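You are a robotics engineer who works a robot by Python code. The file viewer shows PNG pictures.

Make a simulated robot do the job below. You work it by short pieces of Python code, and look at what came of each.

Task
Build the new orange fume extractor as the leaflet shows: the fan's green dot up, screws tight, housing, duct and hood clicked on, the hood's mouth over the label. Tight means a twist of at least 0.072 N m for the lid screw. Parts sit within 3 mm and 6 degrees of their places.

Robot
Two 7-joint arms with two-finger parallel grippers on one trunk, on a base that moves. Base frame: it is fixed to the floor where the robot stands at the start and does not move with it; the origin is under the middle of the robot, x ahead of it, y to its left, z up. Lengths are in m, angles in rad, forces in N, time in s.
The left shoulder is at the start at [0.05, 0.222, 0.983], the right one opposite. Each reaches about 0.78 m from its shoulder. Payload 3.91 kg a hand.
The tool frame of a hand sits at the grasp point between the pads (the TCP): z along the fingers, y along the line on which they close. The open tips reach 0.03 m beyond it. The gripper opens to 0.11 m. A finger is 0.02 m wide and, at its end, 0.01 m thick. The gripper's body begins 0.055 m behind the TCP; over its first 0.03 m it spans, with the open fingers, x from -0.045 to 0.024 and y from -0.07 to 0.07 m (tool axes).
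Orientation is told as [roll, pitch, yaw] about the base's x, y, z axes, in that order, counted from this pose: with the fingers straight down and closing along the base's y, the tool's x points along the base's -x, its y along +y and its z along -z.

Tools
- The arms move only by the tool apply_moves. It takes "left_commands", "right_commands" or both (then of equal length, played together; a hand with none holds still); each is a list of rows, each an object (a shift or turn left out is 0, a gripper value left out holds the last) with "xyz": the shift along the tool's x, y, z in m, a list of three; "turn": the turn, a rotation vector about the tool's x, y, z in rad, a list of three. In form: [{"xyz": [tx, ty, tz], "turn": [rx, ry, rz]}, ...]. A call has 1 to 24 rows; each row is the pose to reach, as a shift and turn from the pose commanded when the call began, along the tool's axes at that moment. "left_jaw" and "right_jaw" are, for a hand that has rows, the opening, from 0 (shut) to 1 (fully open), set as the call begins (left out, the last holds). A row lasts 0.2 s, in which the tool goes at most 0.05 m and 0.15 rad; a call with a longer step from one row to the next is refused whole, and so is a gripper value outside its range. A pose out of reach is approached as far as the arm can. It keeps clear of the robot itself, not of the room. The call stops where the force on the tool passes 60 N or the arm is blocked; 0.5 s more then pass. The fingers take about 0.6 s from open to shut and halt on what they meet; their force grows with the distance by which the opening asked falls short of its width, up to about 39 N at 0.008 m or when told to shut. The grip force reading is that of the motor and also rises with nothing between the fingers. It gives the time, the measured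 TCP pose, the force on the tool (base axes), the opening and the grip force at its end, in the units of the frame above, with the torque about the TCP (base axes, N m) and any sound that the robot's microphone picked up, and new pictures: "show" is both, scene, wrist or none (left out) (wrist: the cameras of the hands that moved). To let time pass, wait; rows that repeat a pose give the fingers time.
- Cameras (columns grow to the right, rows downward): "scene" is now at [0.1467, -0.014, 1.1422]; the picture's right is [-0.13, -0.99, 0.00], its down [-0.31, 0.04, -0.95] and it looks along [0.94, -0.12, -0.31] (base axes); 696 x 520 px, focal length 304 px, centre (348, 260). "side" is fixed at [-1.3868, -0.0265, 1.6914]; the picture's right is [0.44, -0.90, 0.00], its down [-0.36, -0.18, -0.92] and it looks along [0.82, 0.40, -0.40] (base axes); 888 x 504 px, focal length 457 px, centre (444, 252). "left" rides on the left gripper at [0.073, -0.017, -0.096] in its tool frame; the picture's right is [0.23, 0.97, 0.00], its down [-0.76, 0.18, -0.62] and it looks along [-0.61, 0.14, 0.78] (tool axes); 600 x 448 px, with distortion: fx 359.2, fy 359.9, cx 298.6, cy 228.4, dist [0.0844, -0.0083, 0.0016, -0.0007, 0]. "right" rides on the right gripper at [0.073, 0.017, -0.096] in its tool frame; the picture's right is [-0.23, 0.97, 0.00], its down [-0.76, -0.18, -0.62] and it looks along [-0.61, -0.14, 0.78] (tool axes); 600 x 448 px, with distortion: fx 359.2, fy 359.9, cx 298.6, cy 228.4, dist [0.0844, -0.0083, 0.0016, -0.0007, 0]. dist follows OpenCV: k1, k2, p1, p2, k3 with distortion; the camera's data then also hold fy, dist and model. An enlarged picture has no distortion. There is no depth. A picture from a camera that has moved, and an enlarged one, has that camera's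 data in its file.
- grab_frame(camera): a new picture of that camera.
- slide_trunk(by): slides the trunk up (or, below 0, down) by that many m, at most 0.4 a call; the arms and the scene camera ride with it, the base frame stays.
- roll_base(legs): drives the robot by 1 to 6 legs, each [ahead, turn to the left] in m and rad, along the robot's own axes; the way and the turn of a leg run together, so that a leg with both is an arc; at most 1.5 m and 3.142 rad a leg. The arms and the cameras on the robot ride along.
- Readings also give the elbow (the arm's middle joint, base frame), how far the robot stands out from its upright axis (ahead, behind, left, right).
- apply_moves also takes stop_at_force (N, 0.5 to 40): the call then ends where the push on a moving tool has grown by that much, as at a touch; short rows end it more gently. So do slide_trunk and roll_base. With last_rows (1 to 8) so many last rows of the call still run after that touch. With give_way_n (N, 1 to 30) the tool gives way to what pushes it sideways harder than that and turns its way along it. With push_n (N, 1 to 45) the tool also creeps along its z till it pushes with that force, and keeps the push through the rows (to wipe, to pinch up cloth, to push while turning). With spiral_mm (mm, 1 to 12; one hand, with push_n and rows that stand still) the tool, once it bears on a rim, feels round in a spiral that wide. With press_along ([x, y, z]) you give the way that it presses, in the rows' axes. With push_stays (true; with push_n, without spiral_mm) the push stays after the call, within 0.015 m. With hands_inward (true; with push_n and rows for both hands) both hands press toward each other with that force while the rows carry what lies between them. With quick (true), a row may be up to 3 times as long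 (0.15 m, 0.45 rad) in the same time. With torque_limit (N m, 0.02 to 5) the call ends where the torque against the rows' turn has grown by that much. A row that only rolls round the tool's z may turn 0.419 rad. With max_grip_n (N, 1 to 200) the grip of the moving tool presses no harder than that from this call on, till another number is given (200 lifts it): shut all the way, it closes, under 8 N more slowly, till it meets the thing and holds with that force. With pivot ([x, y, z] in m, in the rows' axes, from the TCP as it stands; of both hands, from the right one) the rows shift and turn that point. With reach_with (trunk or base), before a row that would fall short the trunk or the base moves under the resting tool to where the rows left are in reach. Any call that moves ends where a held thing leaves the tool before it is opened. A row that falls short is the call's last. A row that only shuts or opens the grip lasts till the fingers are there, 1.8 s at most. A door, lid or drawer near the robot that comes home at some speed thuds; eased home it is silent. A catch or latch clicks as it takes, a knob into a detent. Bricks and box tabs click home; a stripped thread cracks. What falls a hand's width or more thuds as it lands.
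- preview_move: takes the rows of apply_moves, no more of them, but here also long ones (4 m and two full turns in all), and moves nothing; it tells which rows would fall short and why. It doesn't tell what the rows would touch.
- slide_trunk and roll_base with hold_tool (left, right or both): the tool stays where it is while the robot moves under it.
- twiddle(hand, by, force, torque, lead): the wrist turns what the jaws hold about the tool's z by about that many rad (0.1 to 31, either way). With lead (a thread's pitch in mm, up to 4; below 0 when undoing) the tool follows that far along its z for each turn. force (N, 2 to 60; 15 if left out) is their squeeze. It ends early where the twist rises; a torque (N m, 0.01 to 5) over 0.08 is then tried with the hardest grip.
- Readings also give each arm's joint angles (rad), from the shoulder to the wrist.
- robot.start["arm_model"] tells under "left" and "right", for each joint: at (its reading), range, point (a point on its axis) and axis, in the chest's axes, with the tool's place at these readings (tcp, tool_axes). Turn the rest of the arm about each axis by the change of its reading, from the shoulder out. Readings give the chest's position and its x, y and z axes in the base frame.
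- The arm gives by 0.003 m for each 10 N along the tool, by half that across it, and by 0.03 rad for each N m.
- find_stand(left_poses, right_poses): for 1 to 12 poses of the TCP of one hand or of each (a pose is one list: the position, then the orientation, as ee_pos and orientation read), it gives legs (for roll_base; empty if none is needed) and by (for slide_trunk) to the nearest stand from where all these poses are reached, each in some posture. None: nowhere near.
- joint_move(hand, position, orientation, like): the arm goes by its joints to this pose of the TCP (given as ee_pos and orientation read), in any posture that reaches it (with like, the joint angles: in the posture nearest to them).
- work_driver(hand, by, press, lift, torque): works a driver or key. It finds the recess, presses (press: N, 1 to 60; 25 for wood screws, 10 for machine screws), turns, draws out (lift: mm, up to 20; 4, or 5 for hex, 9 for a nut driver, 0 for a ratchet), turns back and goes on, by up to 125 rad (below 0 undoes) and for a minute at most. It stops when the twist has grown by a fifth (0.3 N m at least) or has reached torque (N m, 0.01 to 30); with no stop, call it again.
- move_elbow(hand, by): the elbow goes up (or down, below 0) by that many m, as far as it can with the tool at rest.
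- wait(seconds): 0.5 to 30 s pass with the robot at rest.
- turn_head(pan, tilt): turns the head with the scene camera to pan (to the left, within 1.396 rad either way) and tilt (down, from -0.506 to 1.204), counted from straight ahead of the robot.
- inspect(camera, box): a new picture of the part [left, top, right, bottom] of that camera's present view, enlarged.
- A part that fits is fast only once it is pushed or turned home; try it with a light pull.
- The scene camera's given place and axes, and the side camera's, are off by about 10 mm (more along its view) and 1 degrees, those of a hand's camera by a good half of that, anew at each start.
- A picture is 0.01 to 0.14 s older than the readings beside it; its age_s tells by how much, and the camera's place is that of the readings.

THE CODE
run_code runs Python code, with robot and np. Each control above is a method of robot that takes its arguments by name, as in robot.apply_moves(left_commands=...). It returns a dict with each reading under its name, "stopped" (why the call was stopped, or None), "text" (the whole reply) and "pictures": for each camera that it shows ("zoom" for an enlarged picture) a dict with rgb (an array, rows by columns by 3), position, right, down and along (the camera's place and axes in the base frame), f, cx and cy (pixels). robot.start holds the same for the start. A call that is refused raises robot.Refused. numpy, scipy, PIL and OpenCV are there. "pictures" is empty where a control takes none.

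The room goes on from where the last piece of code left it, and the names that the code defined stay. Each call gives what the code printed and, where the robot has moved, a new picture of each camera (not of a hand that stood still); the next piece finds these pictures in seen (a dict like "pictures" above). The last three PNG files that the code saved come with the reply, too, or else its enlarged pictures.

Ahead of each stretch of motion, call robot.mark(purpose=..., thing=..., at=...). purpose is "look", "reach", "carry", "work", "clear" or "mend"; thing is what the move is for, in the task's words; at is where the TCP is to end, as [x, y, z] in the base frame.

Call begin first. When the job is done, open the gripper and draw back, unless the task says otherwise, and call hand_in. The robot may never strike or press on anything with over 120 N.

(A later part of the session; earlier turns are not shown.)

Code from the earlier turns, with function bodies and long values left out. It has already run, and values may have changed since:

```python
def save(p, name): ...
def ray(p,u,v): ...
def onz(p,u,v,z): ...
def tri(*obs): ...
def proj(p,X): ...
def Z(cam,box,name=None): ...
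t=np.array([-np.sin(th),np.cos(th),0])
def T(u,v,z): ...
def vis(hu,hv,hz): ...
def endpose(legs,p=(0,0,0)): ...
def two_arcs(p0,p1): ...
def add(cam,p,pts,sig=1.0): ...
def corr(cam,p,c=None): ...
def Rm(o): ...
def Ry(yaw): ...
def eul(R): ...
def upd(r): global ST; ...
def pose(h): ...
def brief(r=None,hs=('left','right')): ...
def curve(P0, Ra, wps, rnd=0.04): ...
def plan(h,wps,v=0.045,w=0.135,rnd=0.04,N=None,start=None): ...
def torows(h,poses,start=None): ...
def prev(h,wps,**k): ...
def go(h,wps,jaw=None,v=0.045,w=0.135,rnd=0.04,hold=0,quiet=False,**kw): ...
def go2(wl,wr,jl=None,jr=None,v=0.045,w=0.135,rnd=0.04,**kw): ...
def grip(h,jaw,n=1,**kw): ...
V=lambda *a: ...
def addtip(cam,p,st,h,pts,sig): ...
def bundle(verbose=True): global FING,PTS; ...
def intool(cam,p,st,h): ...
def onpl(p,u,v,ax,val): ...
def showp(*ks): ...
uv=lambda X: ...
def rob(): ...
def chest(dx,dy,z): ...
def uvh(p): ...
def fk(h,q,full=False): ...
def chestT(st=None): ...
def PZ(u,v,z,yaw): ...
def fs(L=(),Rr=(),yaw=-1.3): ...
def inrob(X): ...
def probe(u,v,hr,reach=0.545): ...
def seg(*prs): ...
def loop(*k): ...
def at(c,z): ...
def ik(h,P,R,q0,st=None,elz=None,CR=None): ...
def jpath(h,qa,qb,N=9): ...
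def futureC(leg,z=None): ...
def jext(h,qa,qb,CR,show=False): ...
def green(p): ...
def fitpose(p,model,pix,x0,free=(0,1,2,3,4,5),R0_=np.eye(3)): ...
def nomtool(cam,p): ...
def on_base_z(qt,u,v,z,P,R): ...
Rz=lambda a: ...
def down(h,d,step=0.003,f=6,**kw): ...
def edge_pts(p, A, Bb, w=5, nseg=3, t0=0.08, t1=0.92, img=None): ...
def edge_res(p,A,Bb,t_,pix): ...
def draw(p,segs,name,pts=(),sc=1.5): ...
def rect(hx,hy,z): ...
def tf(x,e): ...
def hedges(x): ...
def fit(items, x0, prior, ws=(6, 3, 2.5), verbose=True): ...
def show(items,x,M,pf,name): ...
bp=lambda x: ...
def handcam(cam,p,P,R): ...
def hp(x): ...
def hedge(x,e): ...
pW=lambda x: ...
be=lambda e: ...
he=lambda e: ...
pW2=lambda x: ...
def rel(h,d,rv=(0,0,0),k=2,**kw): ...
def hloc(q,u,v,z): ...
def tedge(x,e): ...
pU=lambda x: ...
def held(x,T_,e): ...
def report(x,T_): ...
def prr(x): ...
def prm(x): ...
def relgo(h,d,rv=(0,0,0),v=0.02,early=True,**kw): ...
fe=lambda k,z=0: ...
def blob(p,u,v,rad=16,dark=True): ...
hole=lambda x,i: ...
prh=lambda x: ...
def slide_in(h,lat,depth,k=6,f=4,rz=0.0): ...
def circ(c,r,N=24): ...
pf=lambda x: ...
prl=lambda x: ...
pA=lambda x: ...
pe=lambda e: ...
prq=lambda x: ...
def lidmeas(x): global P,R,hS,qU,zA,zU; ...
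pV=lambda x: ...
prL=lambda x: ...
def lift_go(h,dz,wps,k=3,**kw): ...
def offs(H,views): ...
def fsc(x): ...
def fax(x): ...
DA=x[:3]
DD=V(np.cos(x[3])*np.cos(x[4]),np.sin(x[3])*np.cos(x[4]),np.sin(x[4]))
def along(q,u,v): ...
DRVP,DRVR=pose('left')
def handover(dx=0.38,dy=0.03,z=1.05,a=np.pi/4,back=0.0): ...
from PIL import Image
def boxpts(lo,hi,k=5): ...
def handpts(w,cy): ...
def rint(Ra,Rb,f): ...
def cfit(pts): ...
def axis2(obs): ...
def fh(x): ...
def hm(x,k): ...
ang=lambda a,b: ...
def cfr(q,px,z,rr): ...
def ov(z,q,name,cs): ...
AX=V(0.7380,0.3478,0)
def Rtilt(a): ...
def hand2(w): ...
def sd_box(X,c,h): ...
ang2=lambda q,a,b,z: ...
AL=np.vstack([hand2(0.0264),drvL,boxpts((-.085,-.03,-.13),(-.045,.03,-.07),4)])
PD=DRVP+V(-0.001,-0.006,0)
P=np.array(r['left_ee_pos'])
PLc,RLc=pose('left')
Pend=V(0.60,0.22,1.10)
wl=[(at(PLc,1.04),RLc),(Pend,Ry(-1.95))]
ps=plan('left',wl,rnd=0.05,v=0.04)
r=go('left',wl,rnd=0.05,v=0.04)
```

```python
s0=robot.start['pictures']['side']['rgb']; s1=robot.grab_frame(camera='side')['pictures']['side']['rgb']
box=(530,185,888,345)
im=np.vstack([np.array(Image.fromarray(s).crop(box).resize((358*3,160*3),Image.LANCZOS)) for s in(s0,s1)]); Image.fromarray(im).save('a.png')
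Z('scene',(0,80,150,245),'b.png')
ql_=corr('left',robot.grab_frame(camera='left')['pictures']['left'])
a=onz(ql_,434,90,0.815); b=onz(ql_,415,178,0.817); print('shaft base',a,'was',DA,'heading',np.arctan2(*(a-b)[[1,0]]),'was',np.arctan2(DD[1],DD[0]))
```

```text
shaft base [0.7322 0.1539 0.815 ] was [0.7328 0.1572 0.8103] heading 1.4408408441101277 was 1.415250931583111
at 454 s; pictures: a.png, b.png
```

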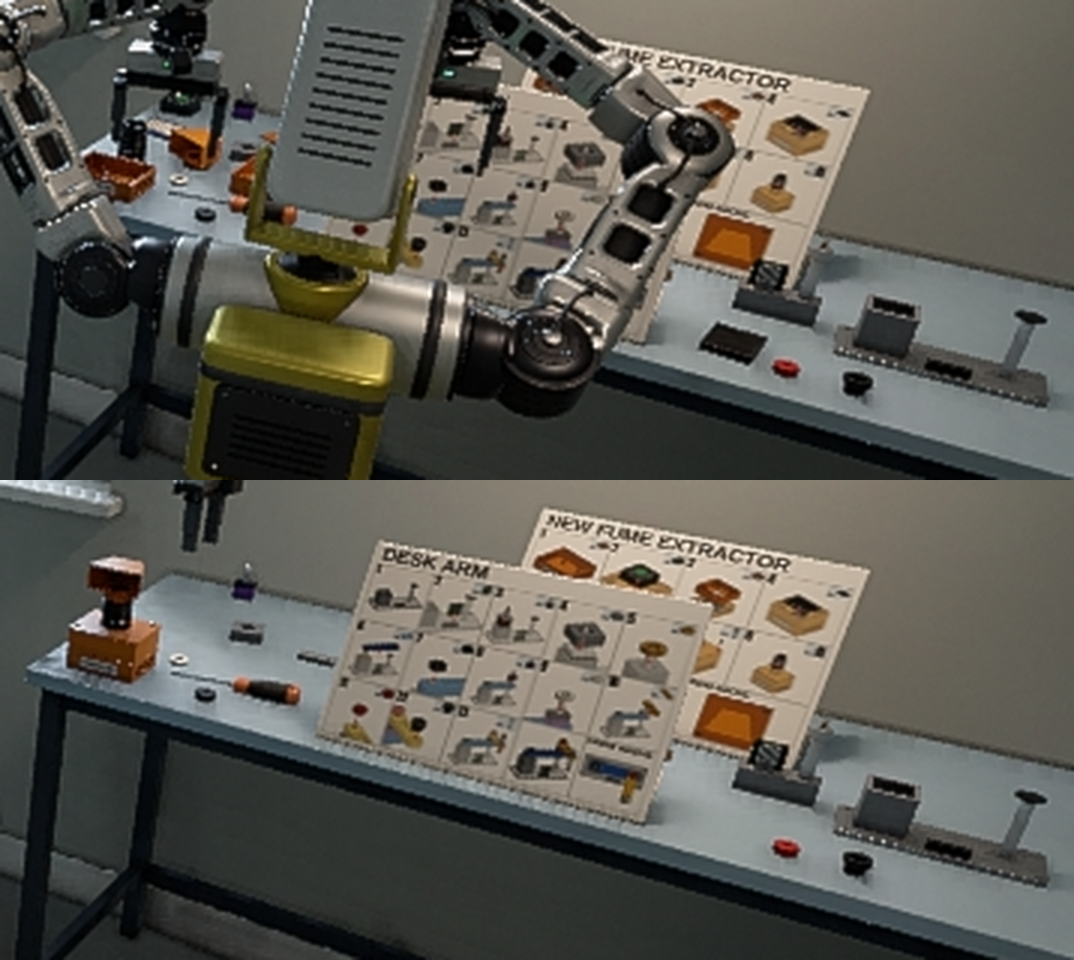

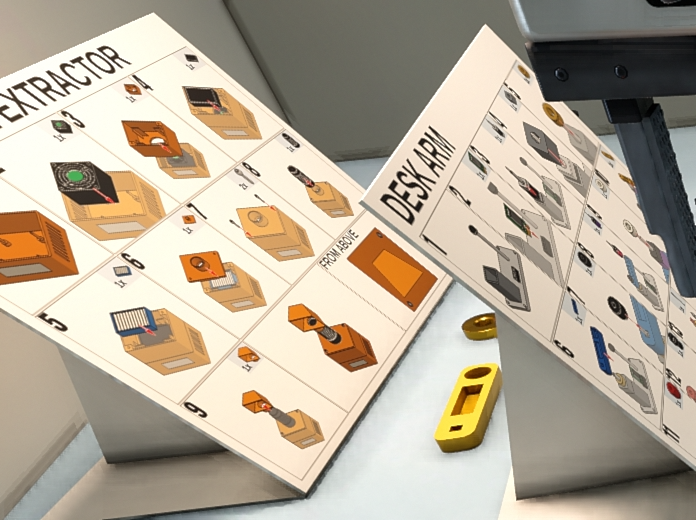

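Request:
hand_in()

```text
Handed in.
```

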